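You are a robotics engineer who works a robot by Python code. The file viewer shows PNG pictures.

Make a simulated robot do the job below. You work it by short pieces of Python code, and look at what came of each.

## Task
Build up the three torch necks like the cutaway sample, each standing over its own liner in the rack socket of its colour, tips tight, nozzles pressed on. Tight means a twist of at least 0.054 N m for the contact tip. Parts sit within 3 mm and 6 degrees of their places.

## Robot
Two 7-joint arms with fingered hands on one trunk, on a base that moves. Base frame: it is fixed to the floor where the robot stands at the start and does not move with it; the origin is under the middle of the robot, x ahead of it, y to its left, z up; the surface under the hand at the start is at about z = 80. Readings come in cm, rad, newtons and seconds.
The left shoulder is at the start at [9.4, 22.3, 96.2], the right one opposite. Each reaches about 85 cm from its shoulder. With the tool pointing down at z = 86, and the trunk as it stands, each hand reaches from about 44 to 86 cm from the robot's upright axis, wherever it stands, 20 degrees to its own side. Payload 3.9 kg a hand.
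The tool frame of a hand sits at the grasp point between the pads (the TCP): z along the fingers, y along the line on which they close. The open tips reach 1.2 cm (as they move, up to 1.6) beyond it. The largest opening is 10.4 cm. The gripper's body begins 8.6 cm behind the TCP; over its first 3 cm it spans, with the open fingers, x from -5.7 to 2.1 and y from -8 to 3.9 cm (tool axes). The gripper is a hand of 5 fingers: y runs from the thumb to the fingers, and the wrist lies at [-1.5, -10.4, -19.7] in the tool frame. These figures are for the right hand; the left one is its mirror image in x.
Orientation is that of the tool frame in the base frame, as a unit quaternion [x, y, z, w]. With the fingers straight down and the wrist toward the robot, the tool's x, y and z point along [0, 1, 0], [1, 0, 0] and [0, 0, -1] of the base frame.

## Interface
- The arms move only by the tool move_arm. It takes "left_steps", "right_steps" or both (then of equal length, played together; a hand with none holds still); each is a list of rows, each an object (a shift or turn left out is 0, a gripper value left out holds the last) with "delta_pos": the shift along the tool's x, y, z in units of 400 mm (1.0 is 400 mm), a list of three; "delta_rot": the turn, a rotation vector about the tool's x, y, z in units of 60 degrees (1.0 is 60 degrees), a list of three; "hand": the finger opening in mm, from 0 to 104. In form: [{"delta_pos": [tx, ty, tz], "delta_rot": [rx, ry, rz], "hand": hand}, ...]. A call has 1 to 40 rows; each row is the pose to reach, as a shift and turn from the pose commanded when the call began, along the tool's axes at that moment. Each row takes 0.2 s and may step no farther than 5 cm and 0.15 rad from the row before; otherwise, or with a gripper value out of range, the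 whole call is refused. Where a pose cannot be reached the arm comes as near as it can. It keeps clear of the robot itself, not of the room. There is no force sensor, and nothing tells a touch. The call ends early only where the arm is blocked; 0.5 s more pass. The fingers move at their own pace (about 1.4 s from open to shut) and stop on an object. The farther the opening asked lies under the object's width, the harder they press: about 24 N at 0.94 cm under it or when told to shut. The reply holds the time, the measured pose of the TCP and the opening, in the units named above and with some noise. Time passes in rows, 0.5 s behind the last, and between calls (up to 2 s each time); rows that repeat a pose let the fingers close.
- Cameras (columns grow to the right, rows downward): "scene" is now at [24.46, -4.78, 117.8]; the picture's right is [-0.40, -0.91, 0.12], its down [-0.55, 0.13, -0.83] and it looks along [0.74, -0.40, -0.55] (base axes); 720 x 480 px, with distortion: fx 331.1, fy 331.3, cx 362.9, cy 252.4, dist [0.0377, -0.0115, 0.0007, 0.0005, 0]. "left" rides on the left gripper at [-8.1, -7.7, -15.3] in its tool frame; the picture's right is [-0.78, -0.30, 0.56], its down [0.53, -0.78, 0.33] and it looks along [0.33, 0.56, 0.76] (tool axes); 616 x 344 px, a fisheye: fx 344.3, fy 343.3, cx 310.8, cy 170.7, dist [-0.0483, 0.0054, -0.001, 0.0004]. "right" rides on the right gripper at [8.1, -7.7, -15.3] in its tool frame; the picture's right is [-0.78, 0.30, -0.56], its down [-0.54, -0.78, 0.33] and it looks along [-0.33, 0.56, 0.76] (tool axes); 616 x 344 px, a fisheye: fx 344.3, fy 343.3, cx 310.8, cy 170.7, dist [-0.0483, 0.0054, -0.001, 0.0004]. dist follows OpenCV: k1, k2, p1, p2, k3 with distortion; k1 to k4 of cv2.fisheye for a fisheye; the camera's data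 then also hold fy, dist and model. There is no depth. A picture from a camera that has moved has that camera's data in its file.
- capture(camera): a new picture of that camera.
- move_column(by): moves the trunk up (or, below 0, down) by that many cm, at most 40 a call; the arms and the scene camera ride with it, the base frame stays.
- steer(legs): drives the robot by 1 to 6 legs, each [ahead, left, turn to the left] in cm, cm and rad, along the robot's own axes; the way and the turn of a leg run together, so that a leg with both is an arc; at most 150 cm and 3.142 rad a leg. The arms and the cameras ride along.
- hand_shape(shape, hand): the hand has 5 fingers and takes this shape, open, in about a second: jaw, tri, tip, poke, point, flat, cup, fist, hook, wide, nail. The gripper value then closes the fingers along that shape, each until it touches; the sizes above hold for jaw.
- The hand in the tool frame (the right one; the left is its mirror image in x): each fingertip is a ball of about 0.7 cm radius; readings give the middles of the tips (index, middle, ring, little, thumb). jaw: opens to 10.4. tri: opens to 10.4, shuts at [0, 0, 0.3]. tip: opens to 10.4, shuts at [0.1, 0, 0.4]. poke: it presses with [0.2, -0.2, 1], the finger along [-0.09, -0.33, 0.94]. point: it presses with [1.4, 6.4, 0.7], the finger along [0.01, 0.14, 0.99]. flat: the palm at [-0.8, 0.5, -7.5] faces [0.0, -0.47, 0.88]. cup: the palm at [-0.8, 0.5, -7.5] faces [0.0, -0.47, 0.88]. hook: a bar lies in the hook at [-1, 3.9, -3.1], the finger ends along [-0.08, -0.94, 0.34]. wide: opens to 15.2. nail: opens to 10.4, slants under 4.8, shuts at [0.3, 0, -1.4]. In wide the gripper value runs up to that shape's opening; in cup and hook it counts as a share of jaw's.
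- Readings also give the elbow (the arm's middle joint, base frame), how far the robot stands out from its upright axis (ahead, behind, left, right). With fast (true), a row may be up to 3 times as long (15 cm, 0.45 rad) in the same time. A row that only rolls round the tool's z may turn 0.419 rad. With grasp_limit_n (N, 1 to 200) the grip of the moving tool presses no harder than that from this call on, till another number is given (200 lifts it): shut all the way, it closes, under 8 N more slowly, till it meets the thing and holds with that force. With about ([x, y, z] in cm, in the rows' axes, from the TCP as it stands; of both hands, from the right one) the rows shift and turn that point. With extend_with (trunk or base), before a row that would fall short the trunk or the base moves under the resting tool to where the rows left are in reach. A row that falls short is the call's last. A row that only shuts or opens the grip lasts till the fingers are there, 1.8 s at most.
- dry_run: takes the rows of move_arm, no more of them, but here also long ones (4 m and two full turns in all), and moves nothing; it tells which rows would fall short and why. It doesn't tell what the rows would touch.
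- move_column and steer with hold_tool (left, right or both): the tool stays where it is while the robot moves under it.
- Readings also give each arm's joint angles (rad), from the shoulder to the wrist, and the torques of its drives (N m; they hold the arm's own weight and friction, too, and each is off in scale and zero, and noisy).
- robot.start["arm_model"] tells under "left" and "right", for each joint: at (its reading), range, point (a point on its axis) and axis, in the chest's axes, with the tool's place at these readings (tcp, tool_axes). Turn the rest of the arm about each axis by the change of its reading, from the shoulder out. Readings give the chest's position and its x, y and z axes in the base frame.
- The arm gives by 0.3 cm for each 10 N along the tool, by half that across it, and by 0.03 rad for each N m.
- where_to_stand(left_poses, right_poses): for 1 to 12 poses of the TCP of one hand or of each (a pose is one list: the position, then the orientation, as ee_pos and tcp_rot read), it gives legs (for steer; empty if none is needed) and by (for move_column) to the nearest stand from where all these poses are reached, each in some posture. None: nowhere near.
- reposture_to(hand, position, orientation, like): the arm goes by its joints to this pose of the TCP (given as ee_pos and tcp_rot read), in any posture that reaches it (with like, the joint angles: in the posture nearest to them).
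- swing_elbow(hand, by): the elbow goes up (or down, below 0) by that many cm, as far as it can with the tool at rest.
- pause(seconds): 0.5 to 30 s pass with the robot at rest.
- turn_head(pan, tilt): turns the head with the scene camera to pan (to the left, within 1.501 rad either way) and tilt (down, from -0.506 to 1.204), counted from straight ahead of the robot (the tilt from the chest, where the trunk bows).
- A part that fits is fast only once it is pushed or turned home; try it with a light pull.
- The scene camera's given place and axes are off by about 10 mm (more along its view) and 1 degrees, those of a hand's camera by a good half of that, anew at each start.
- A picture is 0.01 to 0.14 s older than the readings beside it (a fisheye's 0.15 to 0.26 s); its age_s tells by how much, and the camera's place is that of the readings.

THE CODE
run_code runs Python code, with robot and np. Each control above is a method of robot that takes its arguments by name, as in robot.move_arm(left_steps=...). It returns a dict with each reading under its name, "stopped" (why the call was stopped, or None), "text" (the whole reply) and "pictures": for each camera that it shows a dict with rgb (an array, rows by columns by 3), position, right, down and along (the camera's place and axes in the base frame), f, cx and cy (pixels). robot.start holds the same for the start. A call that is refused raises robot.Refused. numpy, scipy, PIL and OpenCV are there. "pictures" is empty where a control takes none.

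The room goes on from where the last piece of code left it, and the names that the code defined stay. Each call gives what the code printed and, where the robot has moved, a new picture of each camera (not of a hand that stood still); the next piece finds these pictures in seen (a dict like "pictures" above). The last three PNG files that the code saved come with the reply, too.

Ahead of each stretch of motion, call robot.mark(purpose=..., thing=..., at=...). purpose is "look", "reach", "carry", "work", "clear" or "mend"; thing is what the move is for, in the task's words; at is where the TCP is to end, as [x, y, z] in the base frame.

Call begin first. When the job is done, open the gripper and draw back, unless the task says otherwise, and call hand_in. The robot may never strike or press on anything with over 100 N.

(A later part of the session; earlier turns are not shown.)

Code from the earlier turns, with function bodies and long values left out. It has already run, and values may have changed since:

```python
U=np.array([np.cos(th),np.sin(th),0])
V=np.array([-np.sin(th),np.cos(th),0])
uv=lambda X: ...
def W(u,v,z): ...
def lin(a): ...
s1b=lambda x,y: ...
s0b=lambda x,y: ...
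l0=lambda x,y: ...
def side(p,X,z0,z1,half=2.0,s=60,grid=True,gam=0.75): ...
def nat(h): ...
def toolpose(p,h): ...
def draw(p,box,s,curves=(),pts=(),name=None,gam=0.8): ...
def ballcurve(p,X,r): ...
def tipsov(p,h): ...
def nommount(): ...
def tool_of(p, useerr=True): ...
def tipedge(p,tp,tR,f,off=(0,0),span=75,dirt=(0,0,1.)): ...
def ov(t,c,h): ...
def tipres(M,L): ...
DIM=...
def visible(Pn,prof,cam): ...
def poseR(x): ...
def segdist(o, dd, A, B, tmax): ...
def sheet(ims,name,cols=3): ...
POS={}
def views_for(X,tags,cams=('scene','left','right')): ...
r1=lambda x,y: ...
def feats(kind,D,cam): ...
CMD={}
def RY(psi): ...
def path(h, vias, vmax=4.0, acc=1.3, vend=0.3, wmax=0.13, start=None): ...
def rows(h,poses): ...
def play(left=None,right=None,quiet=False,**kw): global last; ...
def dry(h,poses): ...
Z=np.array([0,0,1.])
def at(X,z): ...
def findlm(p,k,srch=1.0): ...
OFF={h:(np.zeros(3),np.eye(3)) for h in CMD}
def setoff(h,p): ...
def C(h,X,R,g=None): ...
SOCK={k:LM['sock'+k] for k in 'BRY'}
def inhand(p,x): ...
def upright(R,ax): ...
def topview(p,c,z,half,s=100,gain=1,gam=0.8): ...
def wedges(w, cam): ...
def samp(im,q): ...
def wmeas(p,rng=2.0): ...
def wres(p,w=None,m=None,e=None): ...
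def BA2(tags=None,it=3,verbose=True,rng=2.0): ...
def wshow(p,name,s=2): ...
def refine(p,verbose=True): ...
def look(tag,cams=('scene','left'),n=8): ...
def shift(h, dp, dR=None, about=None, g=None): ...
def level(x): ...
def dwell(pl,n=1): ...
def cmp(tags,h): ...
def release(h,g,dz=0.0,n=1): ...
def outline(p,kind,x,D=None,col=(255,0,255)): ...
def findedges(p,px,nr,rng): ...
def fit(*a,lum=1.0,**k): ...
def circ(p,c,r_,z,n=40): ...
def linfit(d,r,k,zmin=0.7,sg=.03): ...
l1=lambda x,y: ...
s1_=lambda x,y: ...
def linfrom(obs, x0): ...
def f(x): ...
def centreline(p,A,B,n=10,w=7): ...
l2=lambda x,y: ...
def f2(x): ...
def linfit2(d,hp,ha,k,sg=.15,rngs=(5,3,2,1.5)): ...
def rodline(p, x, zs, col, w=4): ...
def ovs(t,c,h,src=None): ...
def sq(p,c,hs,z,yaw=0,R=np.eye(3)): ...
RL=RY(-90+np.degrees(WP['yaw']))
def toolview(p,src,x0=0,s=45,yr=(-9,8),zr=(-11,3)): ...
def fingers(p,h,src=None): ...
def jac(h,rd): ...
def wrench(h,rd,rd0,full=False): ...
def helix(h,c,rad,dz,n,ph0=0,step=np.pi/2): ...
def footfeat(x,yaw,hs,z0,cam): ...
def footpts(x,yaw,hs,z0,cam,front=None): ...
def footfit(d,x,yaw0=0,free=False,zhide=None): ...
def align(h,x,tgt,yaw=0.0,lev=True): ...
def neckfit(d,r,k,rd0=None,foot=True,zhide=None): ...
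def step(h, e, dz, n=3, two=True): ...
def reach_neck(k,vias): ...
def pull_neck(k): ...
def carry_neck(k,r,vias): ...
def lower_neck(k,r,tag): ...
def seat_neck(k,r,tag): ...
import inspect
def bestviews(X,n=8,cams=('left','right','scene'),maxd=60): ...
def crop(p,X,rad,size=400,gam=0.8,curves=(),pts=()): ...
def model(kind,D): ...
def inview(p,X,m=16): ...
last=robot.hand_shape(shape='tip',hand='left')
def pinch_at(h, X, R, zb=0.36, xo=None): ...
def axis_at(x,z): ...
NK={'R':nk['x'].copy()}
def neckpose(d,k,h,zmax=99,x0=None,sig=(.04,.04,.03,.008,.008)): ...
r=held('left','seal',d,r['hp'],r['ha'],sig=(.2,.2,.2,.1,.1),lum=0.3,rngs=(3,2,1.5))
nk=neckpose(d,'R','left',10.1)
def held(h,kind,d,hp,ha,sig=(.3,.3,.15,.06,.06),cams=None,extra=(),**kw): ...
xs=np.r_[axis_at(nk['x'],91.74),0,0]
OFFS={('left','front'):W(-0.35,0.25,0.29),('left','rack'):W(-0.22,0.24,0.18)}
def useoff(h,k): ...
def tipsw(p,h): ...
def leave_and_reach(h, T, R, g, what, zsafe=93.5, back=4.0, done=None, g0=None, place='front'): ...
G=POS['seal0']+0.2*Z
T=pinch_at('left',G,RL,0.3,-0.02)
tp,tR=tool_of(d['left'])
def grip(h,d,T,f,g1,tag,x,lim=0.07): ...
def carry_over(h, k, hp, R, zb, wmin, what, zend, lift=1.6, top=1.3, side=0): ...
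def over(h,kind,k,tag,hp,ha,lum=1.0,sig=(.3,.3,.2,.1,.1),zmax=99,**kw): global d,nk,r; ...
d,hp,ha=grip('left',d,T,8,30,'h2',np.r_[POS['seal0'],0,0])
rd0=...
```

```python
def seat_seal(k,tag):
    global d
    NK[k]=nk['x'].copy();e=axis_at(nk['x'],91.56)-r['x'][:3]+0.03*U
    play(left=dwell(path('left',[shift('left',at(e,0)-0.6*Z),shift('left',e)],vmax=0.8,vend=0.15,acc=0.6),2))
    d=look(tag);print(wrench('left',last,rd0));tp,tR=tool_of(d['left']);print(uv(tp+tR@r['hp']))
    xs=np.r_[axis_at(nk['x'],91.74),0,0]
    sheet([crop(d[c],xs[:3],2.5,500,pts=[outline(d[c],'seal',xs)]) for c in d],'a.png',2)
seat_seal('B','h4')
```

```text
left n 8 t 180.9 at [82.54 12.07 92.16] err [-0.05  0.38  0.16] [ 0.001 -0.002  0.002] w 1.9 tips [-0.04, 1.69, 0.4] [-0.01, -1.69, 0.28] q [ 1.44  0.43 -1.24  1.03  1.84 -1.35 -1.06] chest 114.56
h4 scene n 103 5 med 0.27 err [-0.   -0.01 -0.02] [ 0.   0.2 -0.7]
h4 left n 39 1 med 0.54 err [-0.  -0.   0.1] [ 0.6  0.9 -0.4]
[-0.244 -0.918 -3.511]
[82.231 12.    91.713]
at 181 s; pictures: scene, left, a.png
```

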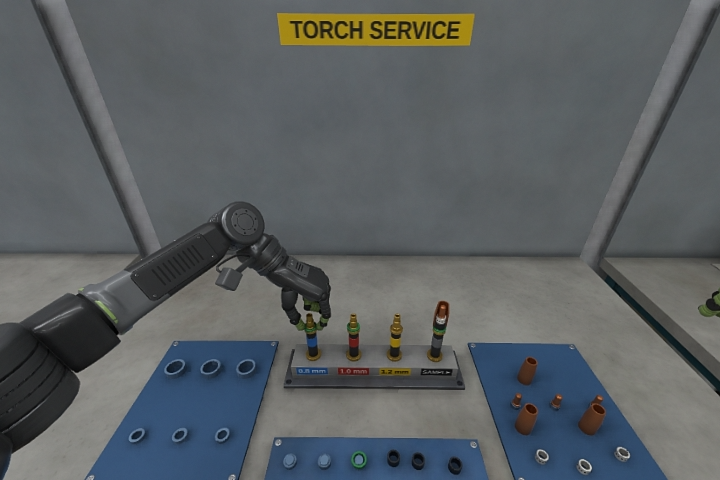

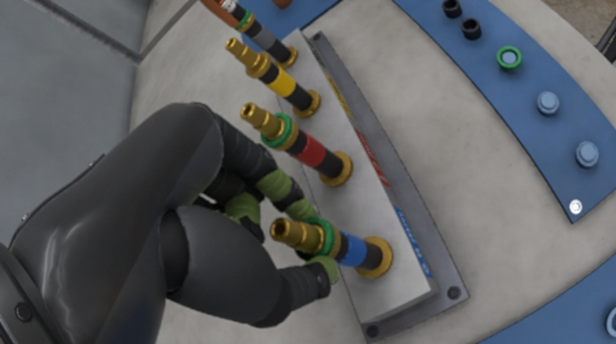

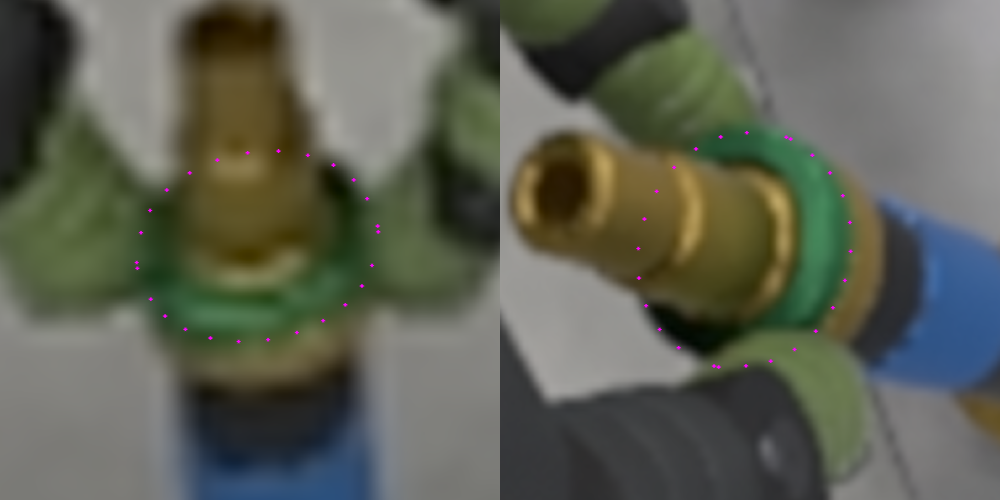

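```python
OFFS['left','front']=W(-0.27,0.30,0.22)
G=POS['seal2']+0.2*Z;T=pinch_at('left',G,RL,0.3,-0.04)
leave_and_reach('left',T,RL,35,"green seal for the yellow neck",done="green seal on the blue neck")
d=look('i1');setoff('left',d['left']);tp,tR=tool_of(d['left']);print('tcp err',uv(tp-T),[uv(a) for a in tipsw(d['left'],'left')],uv(G))
if np.linalg.norm(tp-T)<0.35:
    d,hp,ha=grip('left',d,T,8,30,'i2',np.r_[POS['seal2'],0,0],lim=0.12)
    if carry_over('left','Y',hp+np.array([-0.07,-0.03,0]),RL,95.45,1.5,"green seal onto the yellow neck",91.74):
        over('left','seal','Y','i3',hp,ha,0.3);rd0=last
```

```text
left n 16 t 186.0 at [64.47  2.65 81.98] err [-0.13  0.29  0.21] [ 0.003 -0.002  0.002] w 3.35 tips [-0.03, 2.51, 0.42] [0.05, -2.48, 0.31] q [ 1.23  0.57 -1.45  1.8   1.49 -0.95 -0.46] chest 114.52
i1 scene n 69 4 med 0.25 err [ 0.   -0.02 -0.01] [ 0.1  0.3 -0.4]
i1 left n 33 3 med 0.29 err [-0.02  0.03  0.05] [ 0.3 -0.1  0.3]
off [-0.169  0.221  0.177] [ 0.002 -0.003  0.002]
tcp err [ 0.101 -0.079 -0.043] [array([64.404,  0.07 , 81.521]), array([64.477,  5.06 , 81.637])] [64.288  2.658 81.687]
left n 2 t 187.5 at [64.43  2.72 81.96] err [-0.07  0.28  0.15] [ 0.003 -0.002  0.002] w 2.12 tips [0.02, 1.58, 0.41] [0.05, -1.81, 0.22] q [ 1.23  0.58 -1.45  1.8   1.48 -0.95 -0.46] chest 114.52
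i2 scene n 71 4 med 0.23 err [-0.   -0.02 -0.01] [ 0.1  0.3 -0.5]
i2 left n 33 3 med 0.28 err [ 0.02 -0.08  0.08] [0.1 0.9 0.7]
in hand [-0.053  0.012  0.545] [ 0.001 -0.    -1.   ] [0.02, 1.58, 0.41] [0.05, -1.81, 0.22]
left n 3 t 188.6 at [64.3   2.75 83.57] err [-0.2   0.31  0.16] [ 0.003 -0.002  0.002] w 2.12 tips [0.02, 1.58, 0.41] [0.05, -1.81, 0.22] q [ 1.25  0.58 -1.44  1.82  1.5  -0.97 -0.44] chest 114.52
left n 17 t 192.1 at [82.58 -3.97 96.02] err [-0.09  0.32  0.2 ] [ 0.003 -0.     0.001] w 2.12 tips [0.02, 1.58, 0.41] [0.06, -1.78, 0.25] q [ 1.54  0.05 -1.26  0.79  1.78 -1.31 -0.91] chest 114.59
i3 scene n 93 4 med 0.28 err [-0.02 -0.04  0.01] [ 0.4  0.2 -0.2]
i3 left n 46 3 med 0.55 err [ 0.13 -0.04  0.01] [ 1.5  1.1 -0.3]
neck Y [82.318 -4.02  81.697] lean [ 0.005 -0.003] top [82.389 -4.055] [127, 112] [0.18, 0.29]
seal at [82.461 -3.797 95.504] lean [-0.072  0.005] in hand [-0.116 -0.134  0.517] [-0.074 -0.005 -0.997] n [14, 14] [0.19, 0.11] sd [0.014 0.027 0.038 0.025 0.024]
off [0.068 0.26 ]
at 192 s; pictures: scene, left, a.png
```

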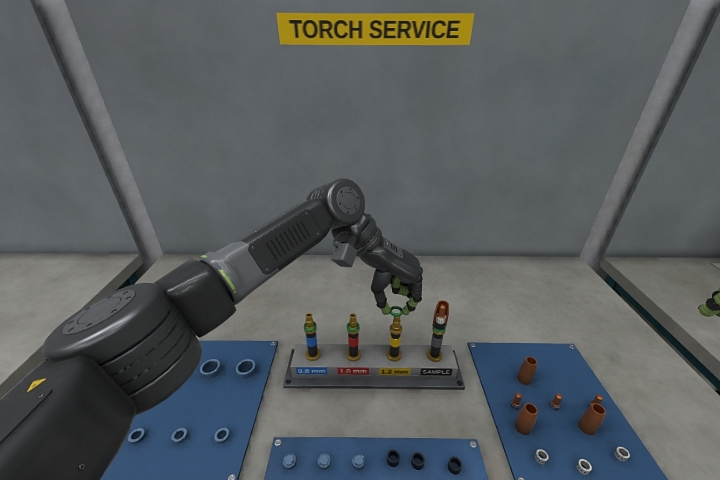

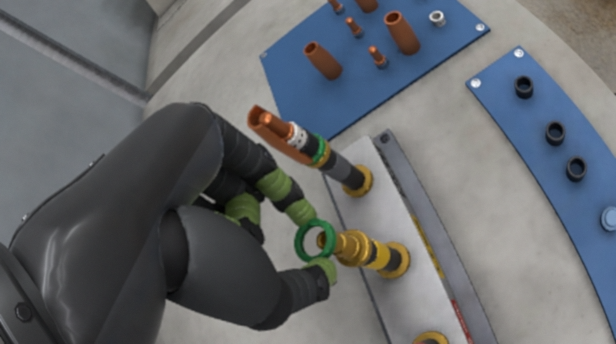

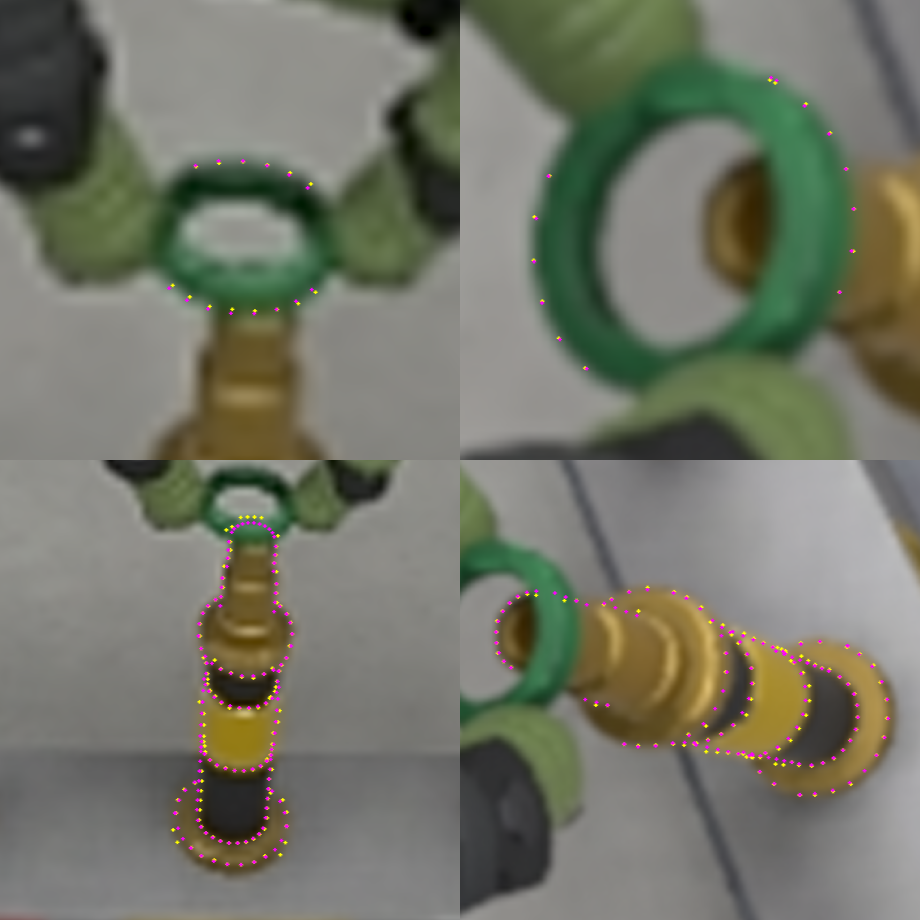

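```python
NK['Y']=nk['x'].copy();e=axis_at(nk['x'],92.5)-r['x'][:3]+0.02*U
play(left=dwell([shift('left',at(e,0)*0.8-0.15*Z),shift('left',at(e,0)-0.35*Z)]+path('left',[shift('left',e)],vmax=0.8,start=shift('left',at(e,0)-0.35*Z)[:2]),2))
over('left','seal','Y','i4',r['hp'],r['ha'],0.3,sig=(.15,.15,.1,.02,.02),zmax=10.1,stud=True,rngs=(3,2,1.5))
if np.linalg.norm(r['off'])<0.15:
    e=axis_at(nk['x'],91.56)-r['x'][:3]
    play(left=dwell([shift('left',at(e,0)-0.25*Z),shift('left',at(e,0)-0.6*Z),shift('left',e)],2))
    d=look('i5');print(wrench('left',last,rd0));tp,tR=tool_of(d['left']);print(uv(tp+tR@r['hp']))
    xs=np.r_[axis_at(nk['x'],91.74),0,0]
    sheet([crop(d[c],xs[:3],2.5,500,pts=[outline(d[c],'seal',xs)]) for c in d],'b.png',2)
```

```text
left n 8 t 193.9 at [82.38 -4.29 92.97] err [-0.22  0.26  0.16] [0.005 0.    0.001] w 2.11 tips [0.02, 1.58, 0.41] [0.06, -1.78, 0.25] q [ 1.5   0.05 -1.3   0.8   1.79 -1.25 -0.92] chest 114.56
i4 scene n 92 4 med 0.22 err [-0.   -0.02  0.03] [ 0.2  0.3 -0.2]
i4 left n 42 3 med 0.56 err [0.04 0.01 0.15] [-1.4  1.5 -0.9]
neck Y [82.342 -4.026 81.688] lean [0. 0.] top [82.347 -4.025] [100, 90] [0.2, 0.29]
seal at [82.323 -4.113 92.309] lean [-0.086  0.001] in hand [-0.084 -0.111  0.594] [-0.089 -0.003 -0.996] n [7, 10] [0.26, 0.19] sd [0.015 0.033 0.05  0.019 0.018]
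off [-0.023 -0.089]
left n 5 t 195.3 at [82.49 -4.12 92.32] err [-0.13  0.34  0.26] [ 0.003 -0.     0.001] w 1.93 tips [0.02, 1.58, 0.41] [-0.01, -1.68, 0.2] q [ 1.49  0.06 -1.3   0.79  1.79 -1.25 -0.93] chest 114.57
i5 scene n 91 5 med 0.25 err [ 0.   -0.04  0.01] [ 0.3  0.5 -0. ]
i5 left n 42 3 med 0.57 err [ 0.06 -0.08  0.03] [-0.4  1.9 -0.9]
[-0.403  0.013 -1.673]
[82.354 -4.041 91.671]
at 195 s; pictures: scene, left, a.png, b.png
```

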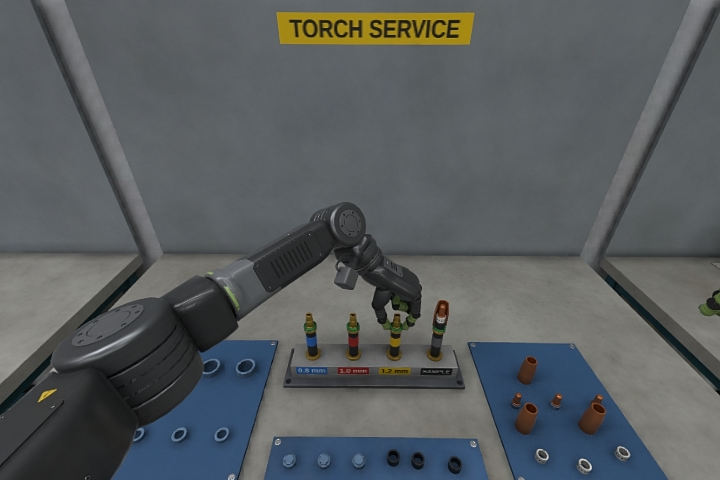

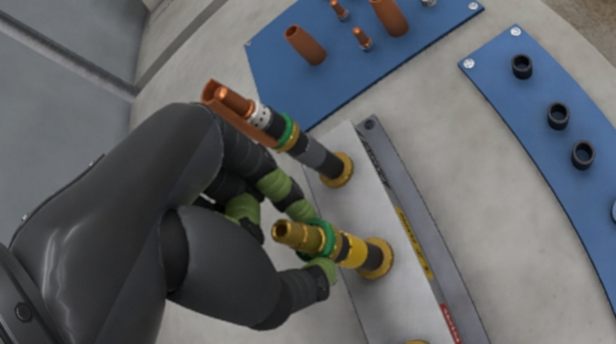

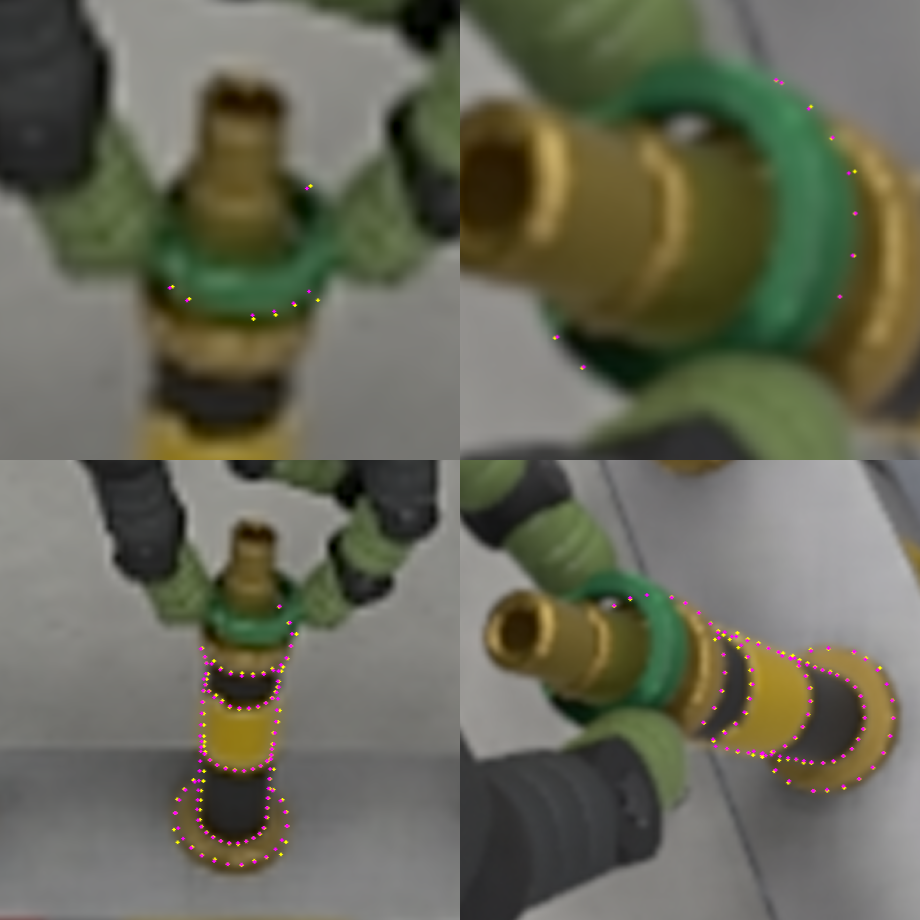

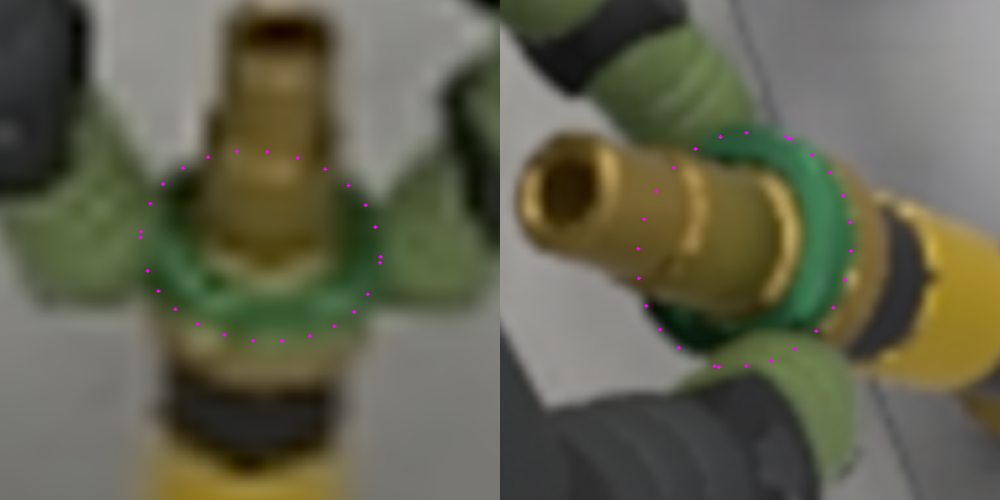

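```python
OFFS['left','front']=W(-0.2,0.26,0.19)
for k in ['ins0','ins1','ins2']: POS[k]=at(POS[k],80.48)
DIM['ins']=dict(ro=0.955,ri=0.73,h=1.36)
R6=RY(-60)
G=POS['ins0']+0.97*Z;T=pinch_at('left',G,R6,0.33,-0.05)
leave_and_reach('left',T,R6,29,"black insulator for the yellow neck",done="green seal on the yellow neck",g0=34)
d=look('j1');setoff('left',d['left']);tp,tR=tool_of(d['left']);print('tcp err',uv(tp-T),[uv(a) for a in tipsw(d['left'],'left')],uv(G))
rr=fit('ins',[d['left'],d['scene']],np.r_[POS['ins0'],0,0],sig=(1,1,.02,.001,.001),occ=[fingers(d['left'],'left')]*2);print(uv(rr['x'][:3]),rr['n'],rr['med'])
sheet([crop(d['left'],G,3.5,460),crop(d['scene'],G,3.5,460)]+rr['ims'],'a.png',2)
```

```text
left n 14 t 199.7 at [64.77 -2.77 81.85] err [-0.21  0.25  0.26] [0.002 0.002 0.   ] w 2.94 tips [0.03, 2.04, 0.37] [-0.01, -2.12, 0.29] q [ 1.29  0.45 -1.58  1.9   0.92 -0.94  0.51] chest 114.44
j1 scene n 75 5 med 0.26 err [ 0.01 -0.01 -0.01] [ 0.1  0.6 -0.4]
j1 left n 34 2 med 0.30 err [ 0.03 -0.08  0.04] [ 0.9  0.1 -1.4]
off [-0.208  0.225  0.265] [0.003 0.001 0.002]
tcp err [-0.008 -0.035  0.075] [array([65.808, -4.545, 81.479]), array([63.696, -0.961, 81.571])] [64.729 -2.783 81.45 ]
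[64.751 -2.791 80.484] [32, 32] [0.16, 0.11]
at 200 s; pictures: scene, left, a.png
```

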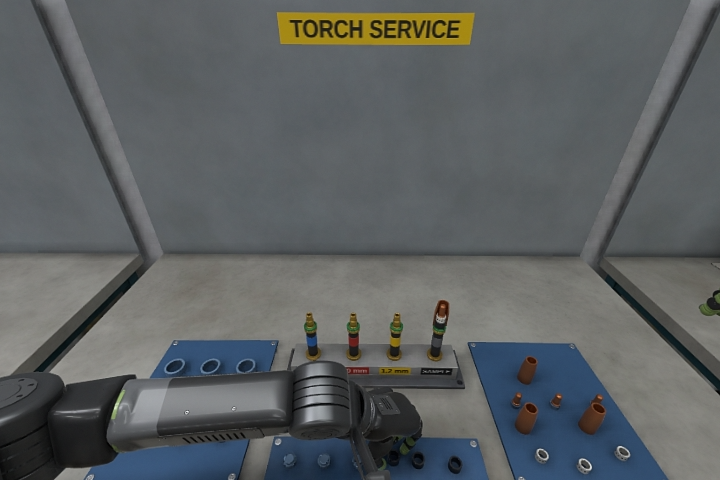

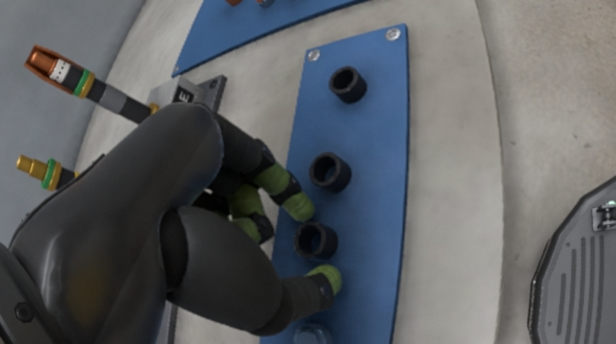

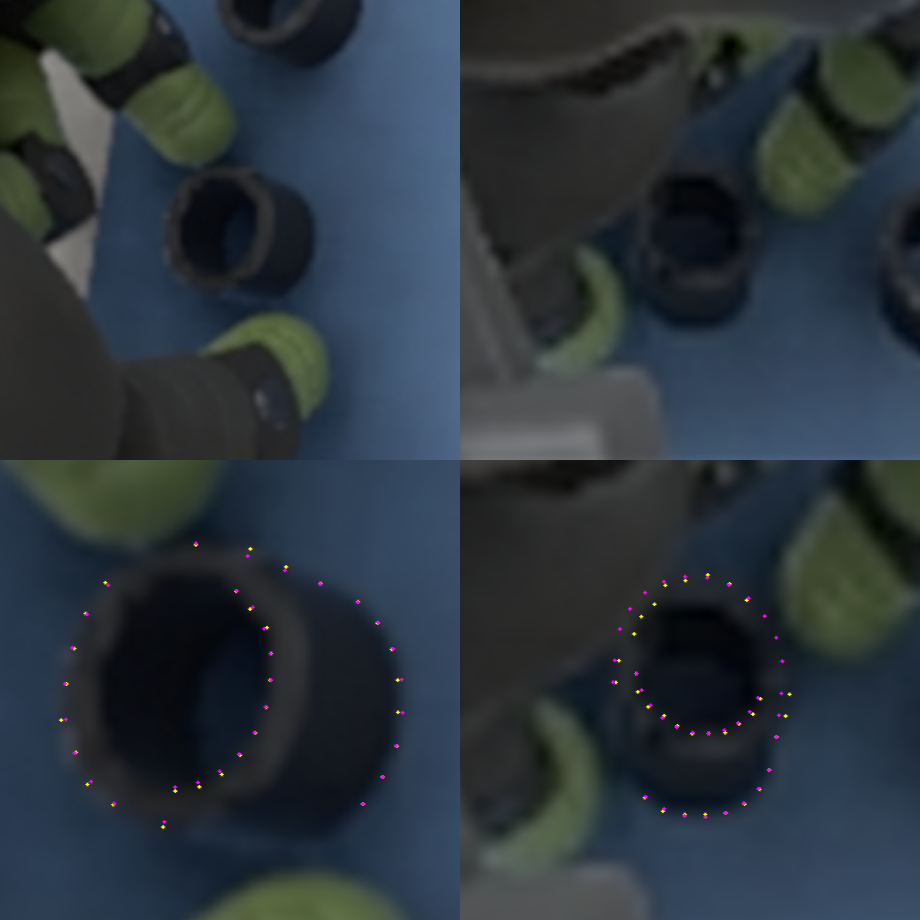

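```python
POS['ins0']=at(rr['x'],80.48);T=pinch_at('left',POS['ins0']+0.94*Z,R6,0.33,-0.03)
d,hp,ha=grip('left',d,T,6,24,'j2',np.r_[POS['ins0'],0,0])
r=held('left','ins',d,hp,ha,cams=['left'],sig=(.1,.1,.03,.05,.05),rngs=(3,2,1.5));sheet(r['ims']+[crop(d['scene'],G,3.5,460)],'b.png',2)
OFFS['left','rack']=W(-0.2,0.3,0.2)
if last['left_width']>1.2 and carry_over('left','Y',r['hp'],RL,95.35,1.2,"black insulator onto the yellow neck",92.1,lift=1.0):
    over('left','ins','Y','j3',r['hp'],r['ha']);rd0=last
```

```text
left n 2 t 201.0 at [64.78 -2.75 81.81] err [-0.2   0.25  0.32] [0.004 0.003 0.   ] w 2.05 tips [0.01, 1.51, 0.31] [0.04, -1.57, 0.16] q [ 1.28  0.45 -1.58  1.89  0.93 -0.94  0.51] chest 114.44
j2 scene n 75 5 med 0.28 err [ 0.02 -0.02 -0.01] [ 0.2  0.6 -0.5]
j2 left n 35 2 med 0.27 err [ 0.05 -0.06  0.03] [ 1.4  0.4 -0.6]
in hand [-0.051  0.019  1.319] [-0.003 -0.004 -1.   ] [0.01, 1.51, 0.31] [0.04, -1.57, 0.16]
ins at [64.72  -2.784 80.475] lean [-0.037  0.008] in hand [-0.074 -0.003  1.324] [-0.031 -0.03  -0.999] n [21] [0.11] sd [0.017 0.021 0.028 0.023 0.012]
left n 2 t 201.9 at [64.86 -2.59 82.72] err [-0.12  0.41  0.23] [0.004 0.001 0.   ] w 1.8 tips [0.01, 1.51, 0.31] [-0.05, -1.57, 0.37] q [ 1.3   0.45 -1.57  1.91  0.94 -0.95  0.51] chest 114.44
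left n 16 t 205.2 at [82.43 -3.96 96.73] err [-0.23  0.4   0.26] [ 0.006 -0.002  0.002] w 1.8 tips [0.01, 1.51, 0.31] [-0.05, -1.57, 0.37] q [ 1.56  0.06 -1.28  0.81  1.81 -1.3  -0.89] chest 114.55
j3 scene n 95 5 med 0.26 err [-0.01 -0.02  0.01] [ 0.2  0.3 -0.2]
j3 left n 47 3 med 0.55 err [0.02 0.04 0.  ] [ 0.3  1.7 -1.5]
neck Y [82.357 -4.034 81.682] lean [ 0.001 -0.001] top [82.369 -4.043] [123, 102] [0.19, 0.32]
ins at [82.387 -4.062 95.333] lean [-0.019  0.019] in hand [-0.057 -0.017  1.37 ] [-0.017 -0.021 -1.   ] n [25, 20] [0.12, 0.17] sd [0.011 0.023 0.027 0.015 0.011]
off [ 0.018 -0.019]
at 205 s; pictures: scene, left, b.png, a.png
```

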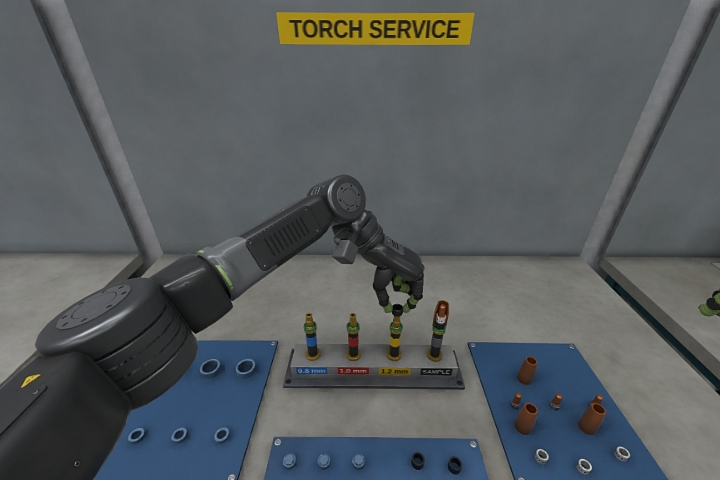

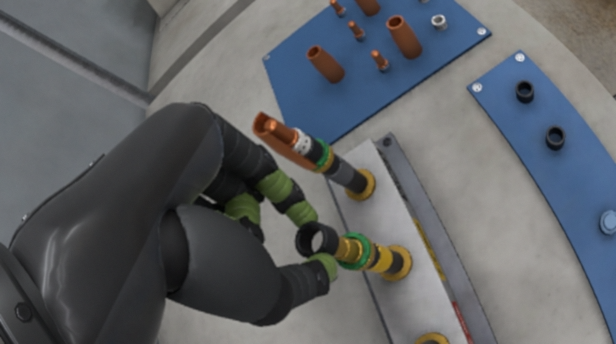

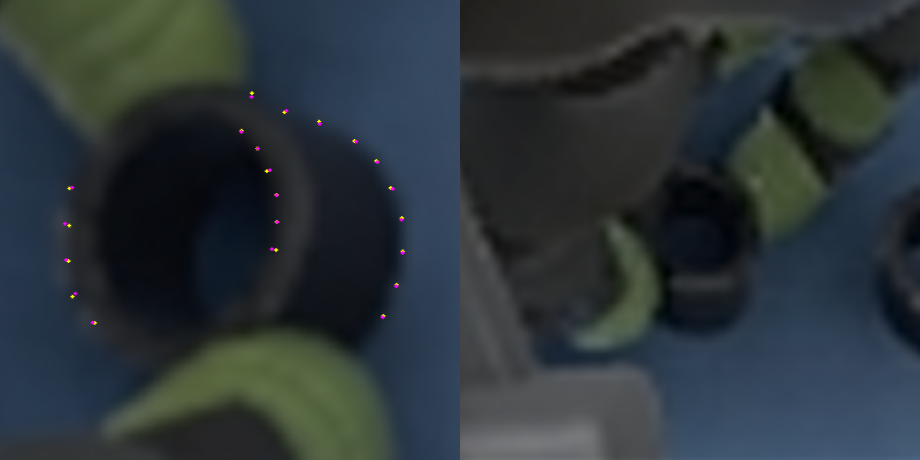

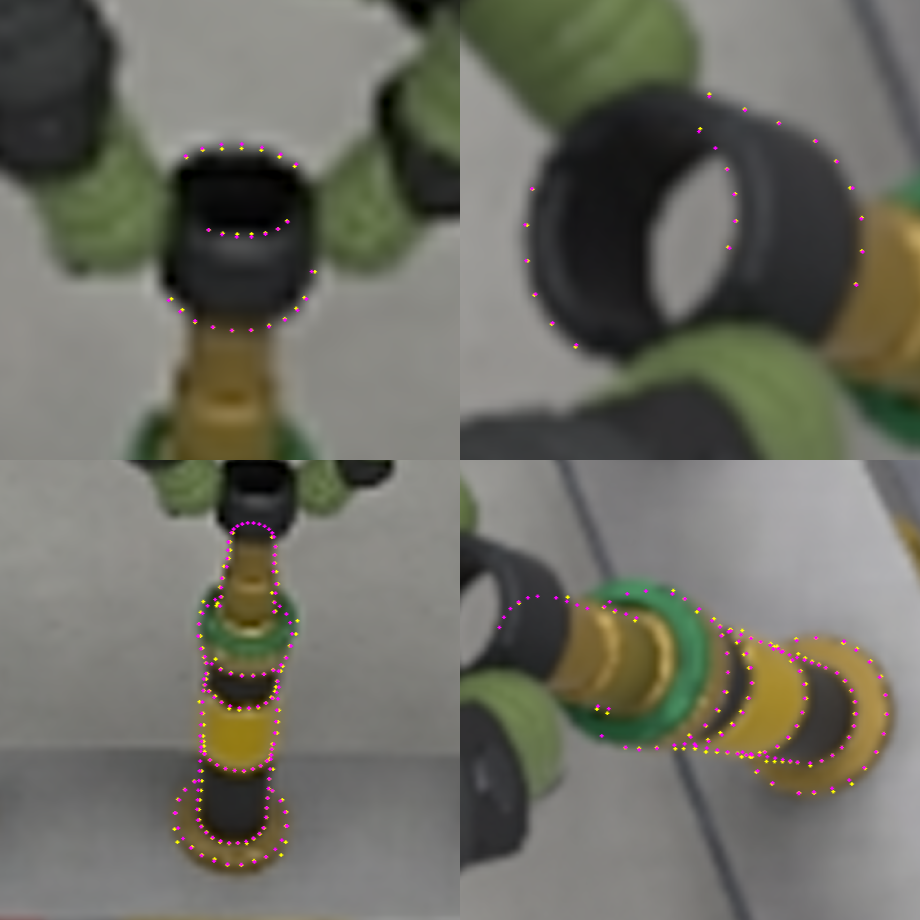

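```python
NK['Y']=nk['x'].copy();e=axis_at(nk['x'],93.75)-r['x'][:3]+0.02*U
play(left=dwell(path('left',[shift('left',at(e,0)-0.4*Z),shift('left',e)],vmax=0.6,vend=0.15,acc=0.6),3))
over('left','ins','Y','j4',r['hp'],r['ha'],sig=(.15,.15,.1,.03,.03),zmax=9.9,rngs=(3,2,1.5));print(wrench('left',last,rd0))
```

```text
left n 7 t 206.7 at [82.51 -4.19 95.04] err [-0.16  0.15  0.15] [ 0.006 -0.002  0.002] w 1.8 tips [0.01, 1.51, 0.31] [-0.05, -1.57, 0.37] q [ 1.53  0.06 -1.29  0.81  1.8  -1.28 -0.9 ] chest 114.55
j4 scene n 94 5 med 0.26 err [-0.01 -0.03  0.  ] [ 0.1  0.3 -0.2]
j4 left n 44 3 med 0.48 err [ 0.07 -0.06  0.02] [ 0.4  0.9 -0.5]
neck Y [82.359 -4.041 81.669] lean [0.001 0.002] top [82.376 -4.009] [98, 91] [0.11, 0.32]
ins at [82.384 -4.051 93.751] lean [-0.013  0.025] in hand [-0.082 -0.026  1.305] [-0.012 -0.026 -1.   ] n [24, 21] [0.21, 0.12] sd [0.012 0.022 0.028 0.013 0.009]
off [ 0.009 -0.04 ]
[-0.252 -0.98  -1.163]
at 207 s; pictures: scene, left, a.png
```

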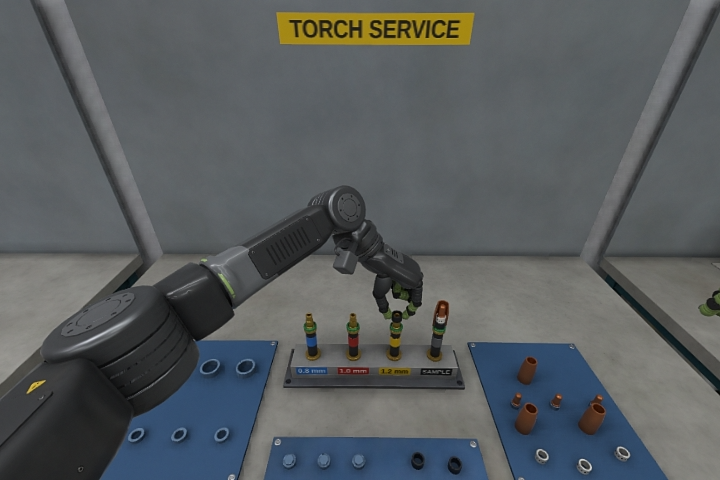

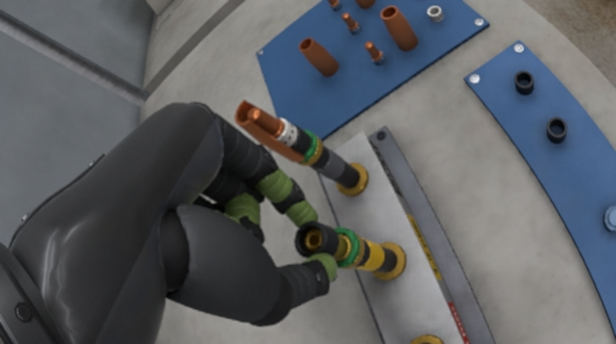

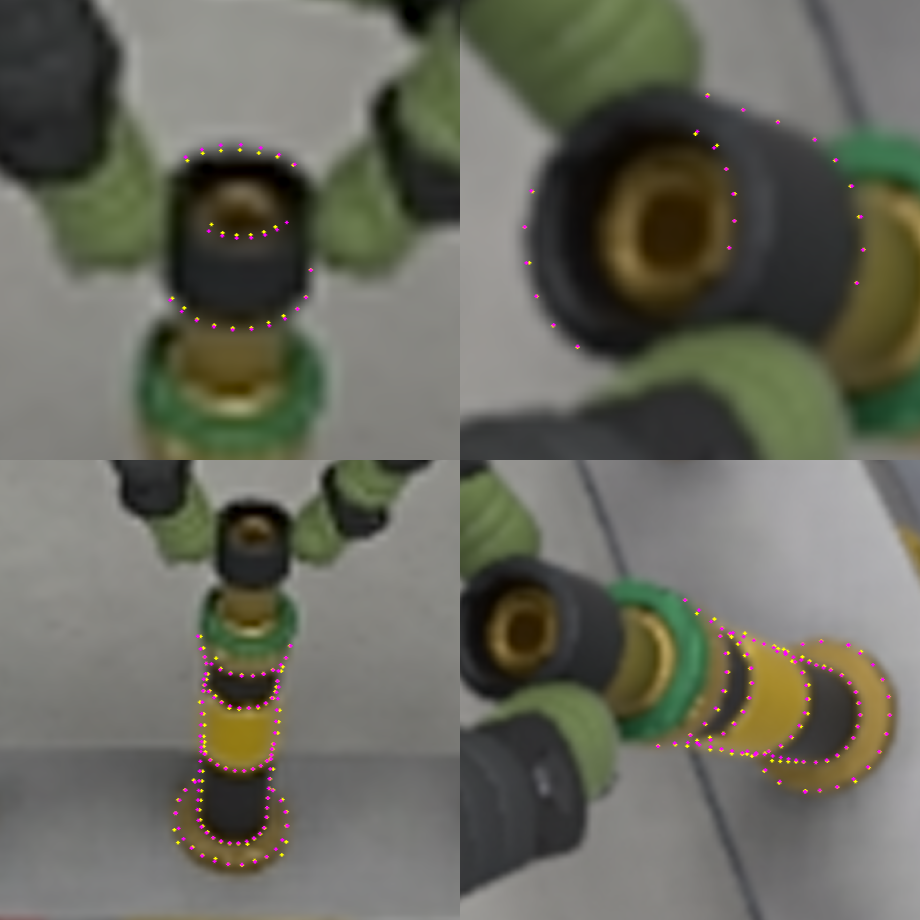

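```python
def seat_ring(h,kind,k,tag,zrim,zend,over_=0.12,gain=0.7):
    global d,r
    e=-gain*r['off'];z=r['x'][2];hp0=r['hp'].copy()
    play(**{h:dwell([shift(h,e-0.4*(z-zrim)*Z),shift(h,e-(z-zrim+0.05)*Z),shift(h,e-(z-zrim+0.38)*Z)],1)})
    d=look(tag+'a',('scene',h));F=wrench(h,last,rd0);r=held(h,kind,d,r['hp'],r['ha'],sig=(.15,.15,.15,.05,.05),rngs=(3,2,1.5));print('F',F);ims=r['ims']
    if r['x'][2]<zrim-0.2 and F[2]>-3:
        play(**{h:dwell(path(h,[shift(h,(zend-over_-r['x'][2])*Z)],vmax=0.5,vend=0.15,acc=0.6),2)})
        d=look(tag+'b',('scene',h));F=wrench(h,last,rd0);r=held(h,kind,d,r['hp'],r['ha'],sig=(.15,.15,.15,.05,.05),rngs=(3,2,1.5));print('F',F);ims=ims+r['ims']
    sheet(ims,'a.png',2)
seat_ring('left','ins','Y','j5',93.46,92.1)
```

```text
left n 4 t 207.7 at [82.55 -3.94 94.44] err [-0.12  0.37  0.22] [ 0.006 -0.002  0.002] w 1.8 tips [0.01, 1.51, 0.31] [0.04, -1.56, 0.23] q [ 1.52  0.06 -1.29  0.8   1.79 -1.27 -0.91] chest 114.55
j5a scene n 92 5 med 0.26 err [-0.01 -0.02  0.01] [ 0.1  0.4 -0.1]
j5a left n 43 3 med 0.55 err [ 0.03 -0.1   0.01] [-0.3  1.8 -2. ]
ins at [82.492 -4.007 93.132] lean [0.083 0.039] in hand [-0.085  0.039  1.42 ] [ 0.085 -0.04  -0.996] n [25, 21] [0.19, 0.25] sd [0.013 0.025 0.031 0.015 0.013]
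F [ 0.165 -1.125 -1.803]
left n 5 t 208.8 at [82.54 -4.07 93.33] err [-0.13  0.24  0.26] [ 0.004 -0.003  0.002] w 1.79 tips [0.01, 1.51, 0.31] [0.04, -1.56, 0.23] q [ 1.5   0.06 -1.29  0.8   1.78 -1.26 -0.92] chest 114.56
j5b scene n 93 5 med 0.25 err [-0.01 -0.03  0.02] [ 0.3  0.4 -0.1]
j5b left n 43 3 med 0.53 err [ 0.08 -0.04  0.04] [-0.   1.2 -0.9]
ins at [82.435 -4.087 92.134] lean [0.001 0.031] in hand [-0.056  0.023  1.26 ] [ 0.003 -0.03  -1.   ] n [23, 18] [0.28, 0.14] sd [0.012 0.025 0.035 0.012 0.01 ]
F [ 0.128 -0.818 -5.119]
at 209 s; pictures: scene, left, a.png
```

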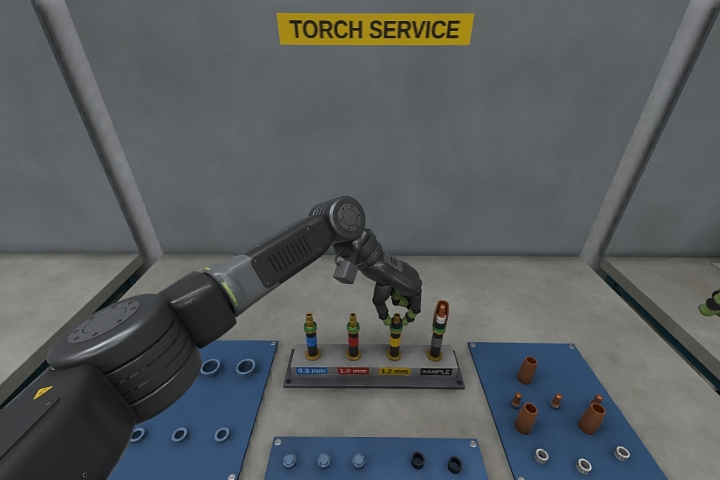

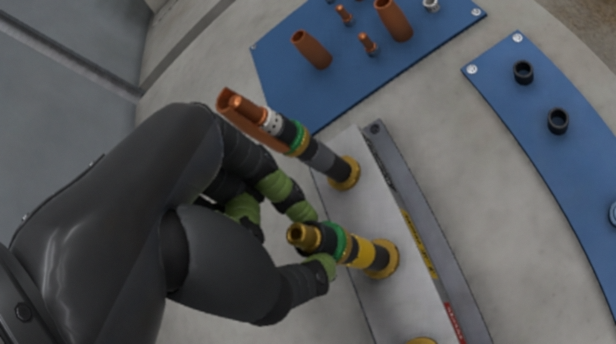

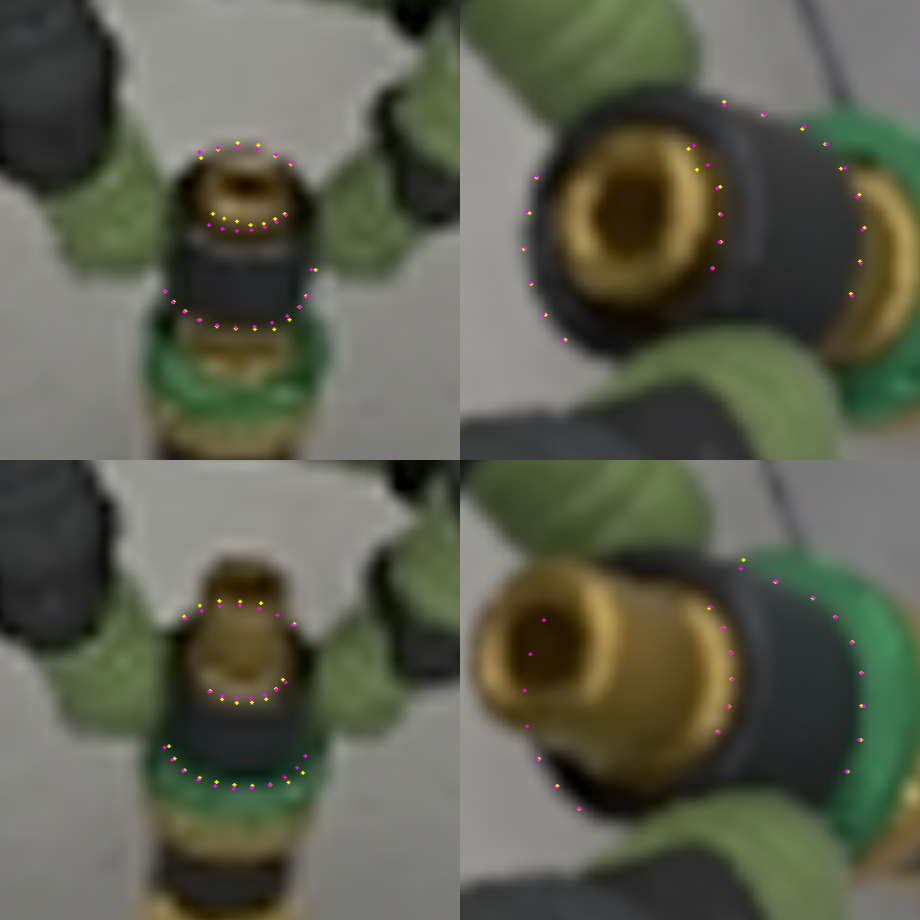

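```python
def fetch(h,kind,key,R,g,f,zg,tag,what,done,g0,place='front',xo=None,zsafe=93.5,sigz=.02,lum=1.0,Rrack=None):
    global d,r,T,G
    xo=(-0.03 if h=='left' else 0.03) if xo is None else xo
    G=POS[key]+zg*Z;T=pinch_at(h,G,R,0.33,xo)
    leave_and_reach(h,T,R,g,what,done=done,g0=g0,place=place,zsafe=zsafe)
    d=look(tag+'1',('scene',h));setoff(h,d[h]);tp,tR=tool_of(d[h])
    rr=fit(kind,[d[h],d['scene']],np.r_[POS[key],0,0],sig=(.1,.1,sigz,.001,.001),occ=[fingers(d[h],h)]*2,lum=lum);print('part',uv(rr['x'][:3]),'was',uv(POS[key]),rr['n'],rr['med'])
    sheet([crop(d[h],G,3.5,460),crop(d['scene'],G,3.5,460)]+rr['ims'],'b.png',4)
    if np.linalg.norm(rr['x'][:2]-POS[key][:2])>0.2: print('check part');return False
    POS[key]=at(rr['x'],POS[key][2]);T=pinch_at(h,POS[key]+zg*Z,R,0.33,xo);print('tcp err',uv(tp-T))
    if np.linalg.norm(tp-T)>0.4: return False
    d,hp,ha=grip(h,d,T,f,g-5,tag+'2',np.r_[POS[key],0,0],lim=0.11)
    r=held(h,kind,d,hp,ha,cams=[h],sig=(.1,.1,.03,.05,.05),rngs=(3,2,1.5),lum=lum);return True
if fetch('left','ins','ins1',RL,29,6,0.94,'k',"black insulator for the red neck","black insulator on the yellow neck",30,zsafe=94.3):
    if carry_over('left','R',r['hp'],RL,95.35,1.2,"black insulator onto the red neck",92.1,lift=1.0):
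        over('left','ins','R','k3',r['hp'],r['ha']);rd0=last
```

```text
left n 15 t 213.8 at [64.42 -6.65 81.72] err [-0.19  0.22  0.16] [ 0.006 -0.002  0.002] w 3.13 tips [-0.01, 2.13, 0.24] [0.02, -2.21, 0.35] q [ 1.29  0.32 -1.54  1.66  1.41 -0.9  -0.3 ] chest 114.53
k1 scene n 65 6 med 0.25 err [ 0.01 -0.03 -0.  ] [ 0.2  0.4 -0.5]
k1 left n 27 2 med 0.30 err [ 0.01 -0.01  0.04] [-0.6  0.2 -1.4]
off [-0.309  0.189  0.303] [ 0.004 -0.004  0.004]
part [64.39  -6.595 80.486] was [64.375 -6.609 80.48 ] [32, 38] [0.16, 0.1]
tcp err [-0.124 -0.085  0.113]
left n 2 t 214.9 at [64.49 -6.6  81.76] err [-0.24  0.18  0.31] [ 0.004 -0.003  0.002] w 2.3 tips [0.04, 1.59, 0.28] [-0.06, -1.57, 0.23] q [ 1.29  0.32 -1.54  1.66  1.42 -0.9  -0.3 ] chest 114.54
k2 scene n 68 6 med 0.23 err [ 0.01 -0.02  0.  ] [ 0.3  0.4 -0.5]
k2 left n 26 2 med 0.45 err [-0.08 -0.03  0.04] [ 0.4  0.  -1.6]
in hand [-0.036  0.001  1.237] [ 0.003 -0.    -1.   ] [0.04, 1.59, 0.28] [-0.06, -1.57, 0.23]
ins at [64.427 -6.685 80.486] lean [-0.02   0.036] in hand [0.001 0.091 1.231] [-0.016 -0.037 -0.999] n [21] [0.09] sd [0.014 0.027 0.029 0.022 0.016]
left n 2 t 215.8 at [64.39 -6.46 82.59] err [-0.34  0.32  0.14] [ 0.006 -0.002  0.002] w 1.96 tips [-0.14, 1.54, 0.37] [-0.06, -1.57, 0.23] q [ 1.31  0.32 -1.53  1.67  1.42 -0.91 -0.29] chest 114.53
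left n 17 t 219.4 at [82.44  4.04 96.49] err [-0.05  0.3   0.11] [ 0.008 -0.001 -0.002] w 1.95 tips [0.03, 1.61, 0.4] [0.02, -1.38, 0.19] q [ 1.53  0.26 -1.27  0.96  1.85 -1.34 -0.94] chest 114.53
k3 scene n 109 5 med 0.27 err [ 0.   -0.02 -0.01] [ 0.1  0.3 -0.5]
k3 left n 43 4 med 0.56 err [-0.05 -0.04  0.02] [ 0.   1.6 -0.3]
neck R [82.263  3.988 81.738] lean [-0.001 -0.001] top [82.255  3.975] [124, 101] [0.19, 0.2]
ins at [82.355  3.954 95.184] lean [-0.008  0.018] in hand [0.015 0.072 1.255] [-0.013 -0.018 -1.   ] n [25, 19] [0.19, 0.18] sd [0.012 0.023 0.027 0.016 0.012]
off [ 0.101 -0.02 ]
at 219 s; pictures: scene, left, b.png, a.png
```

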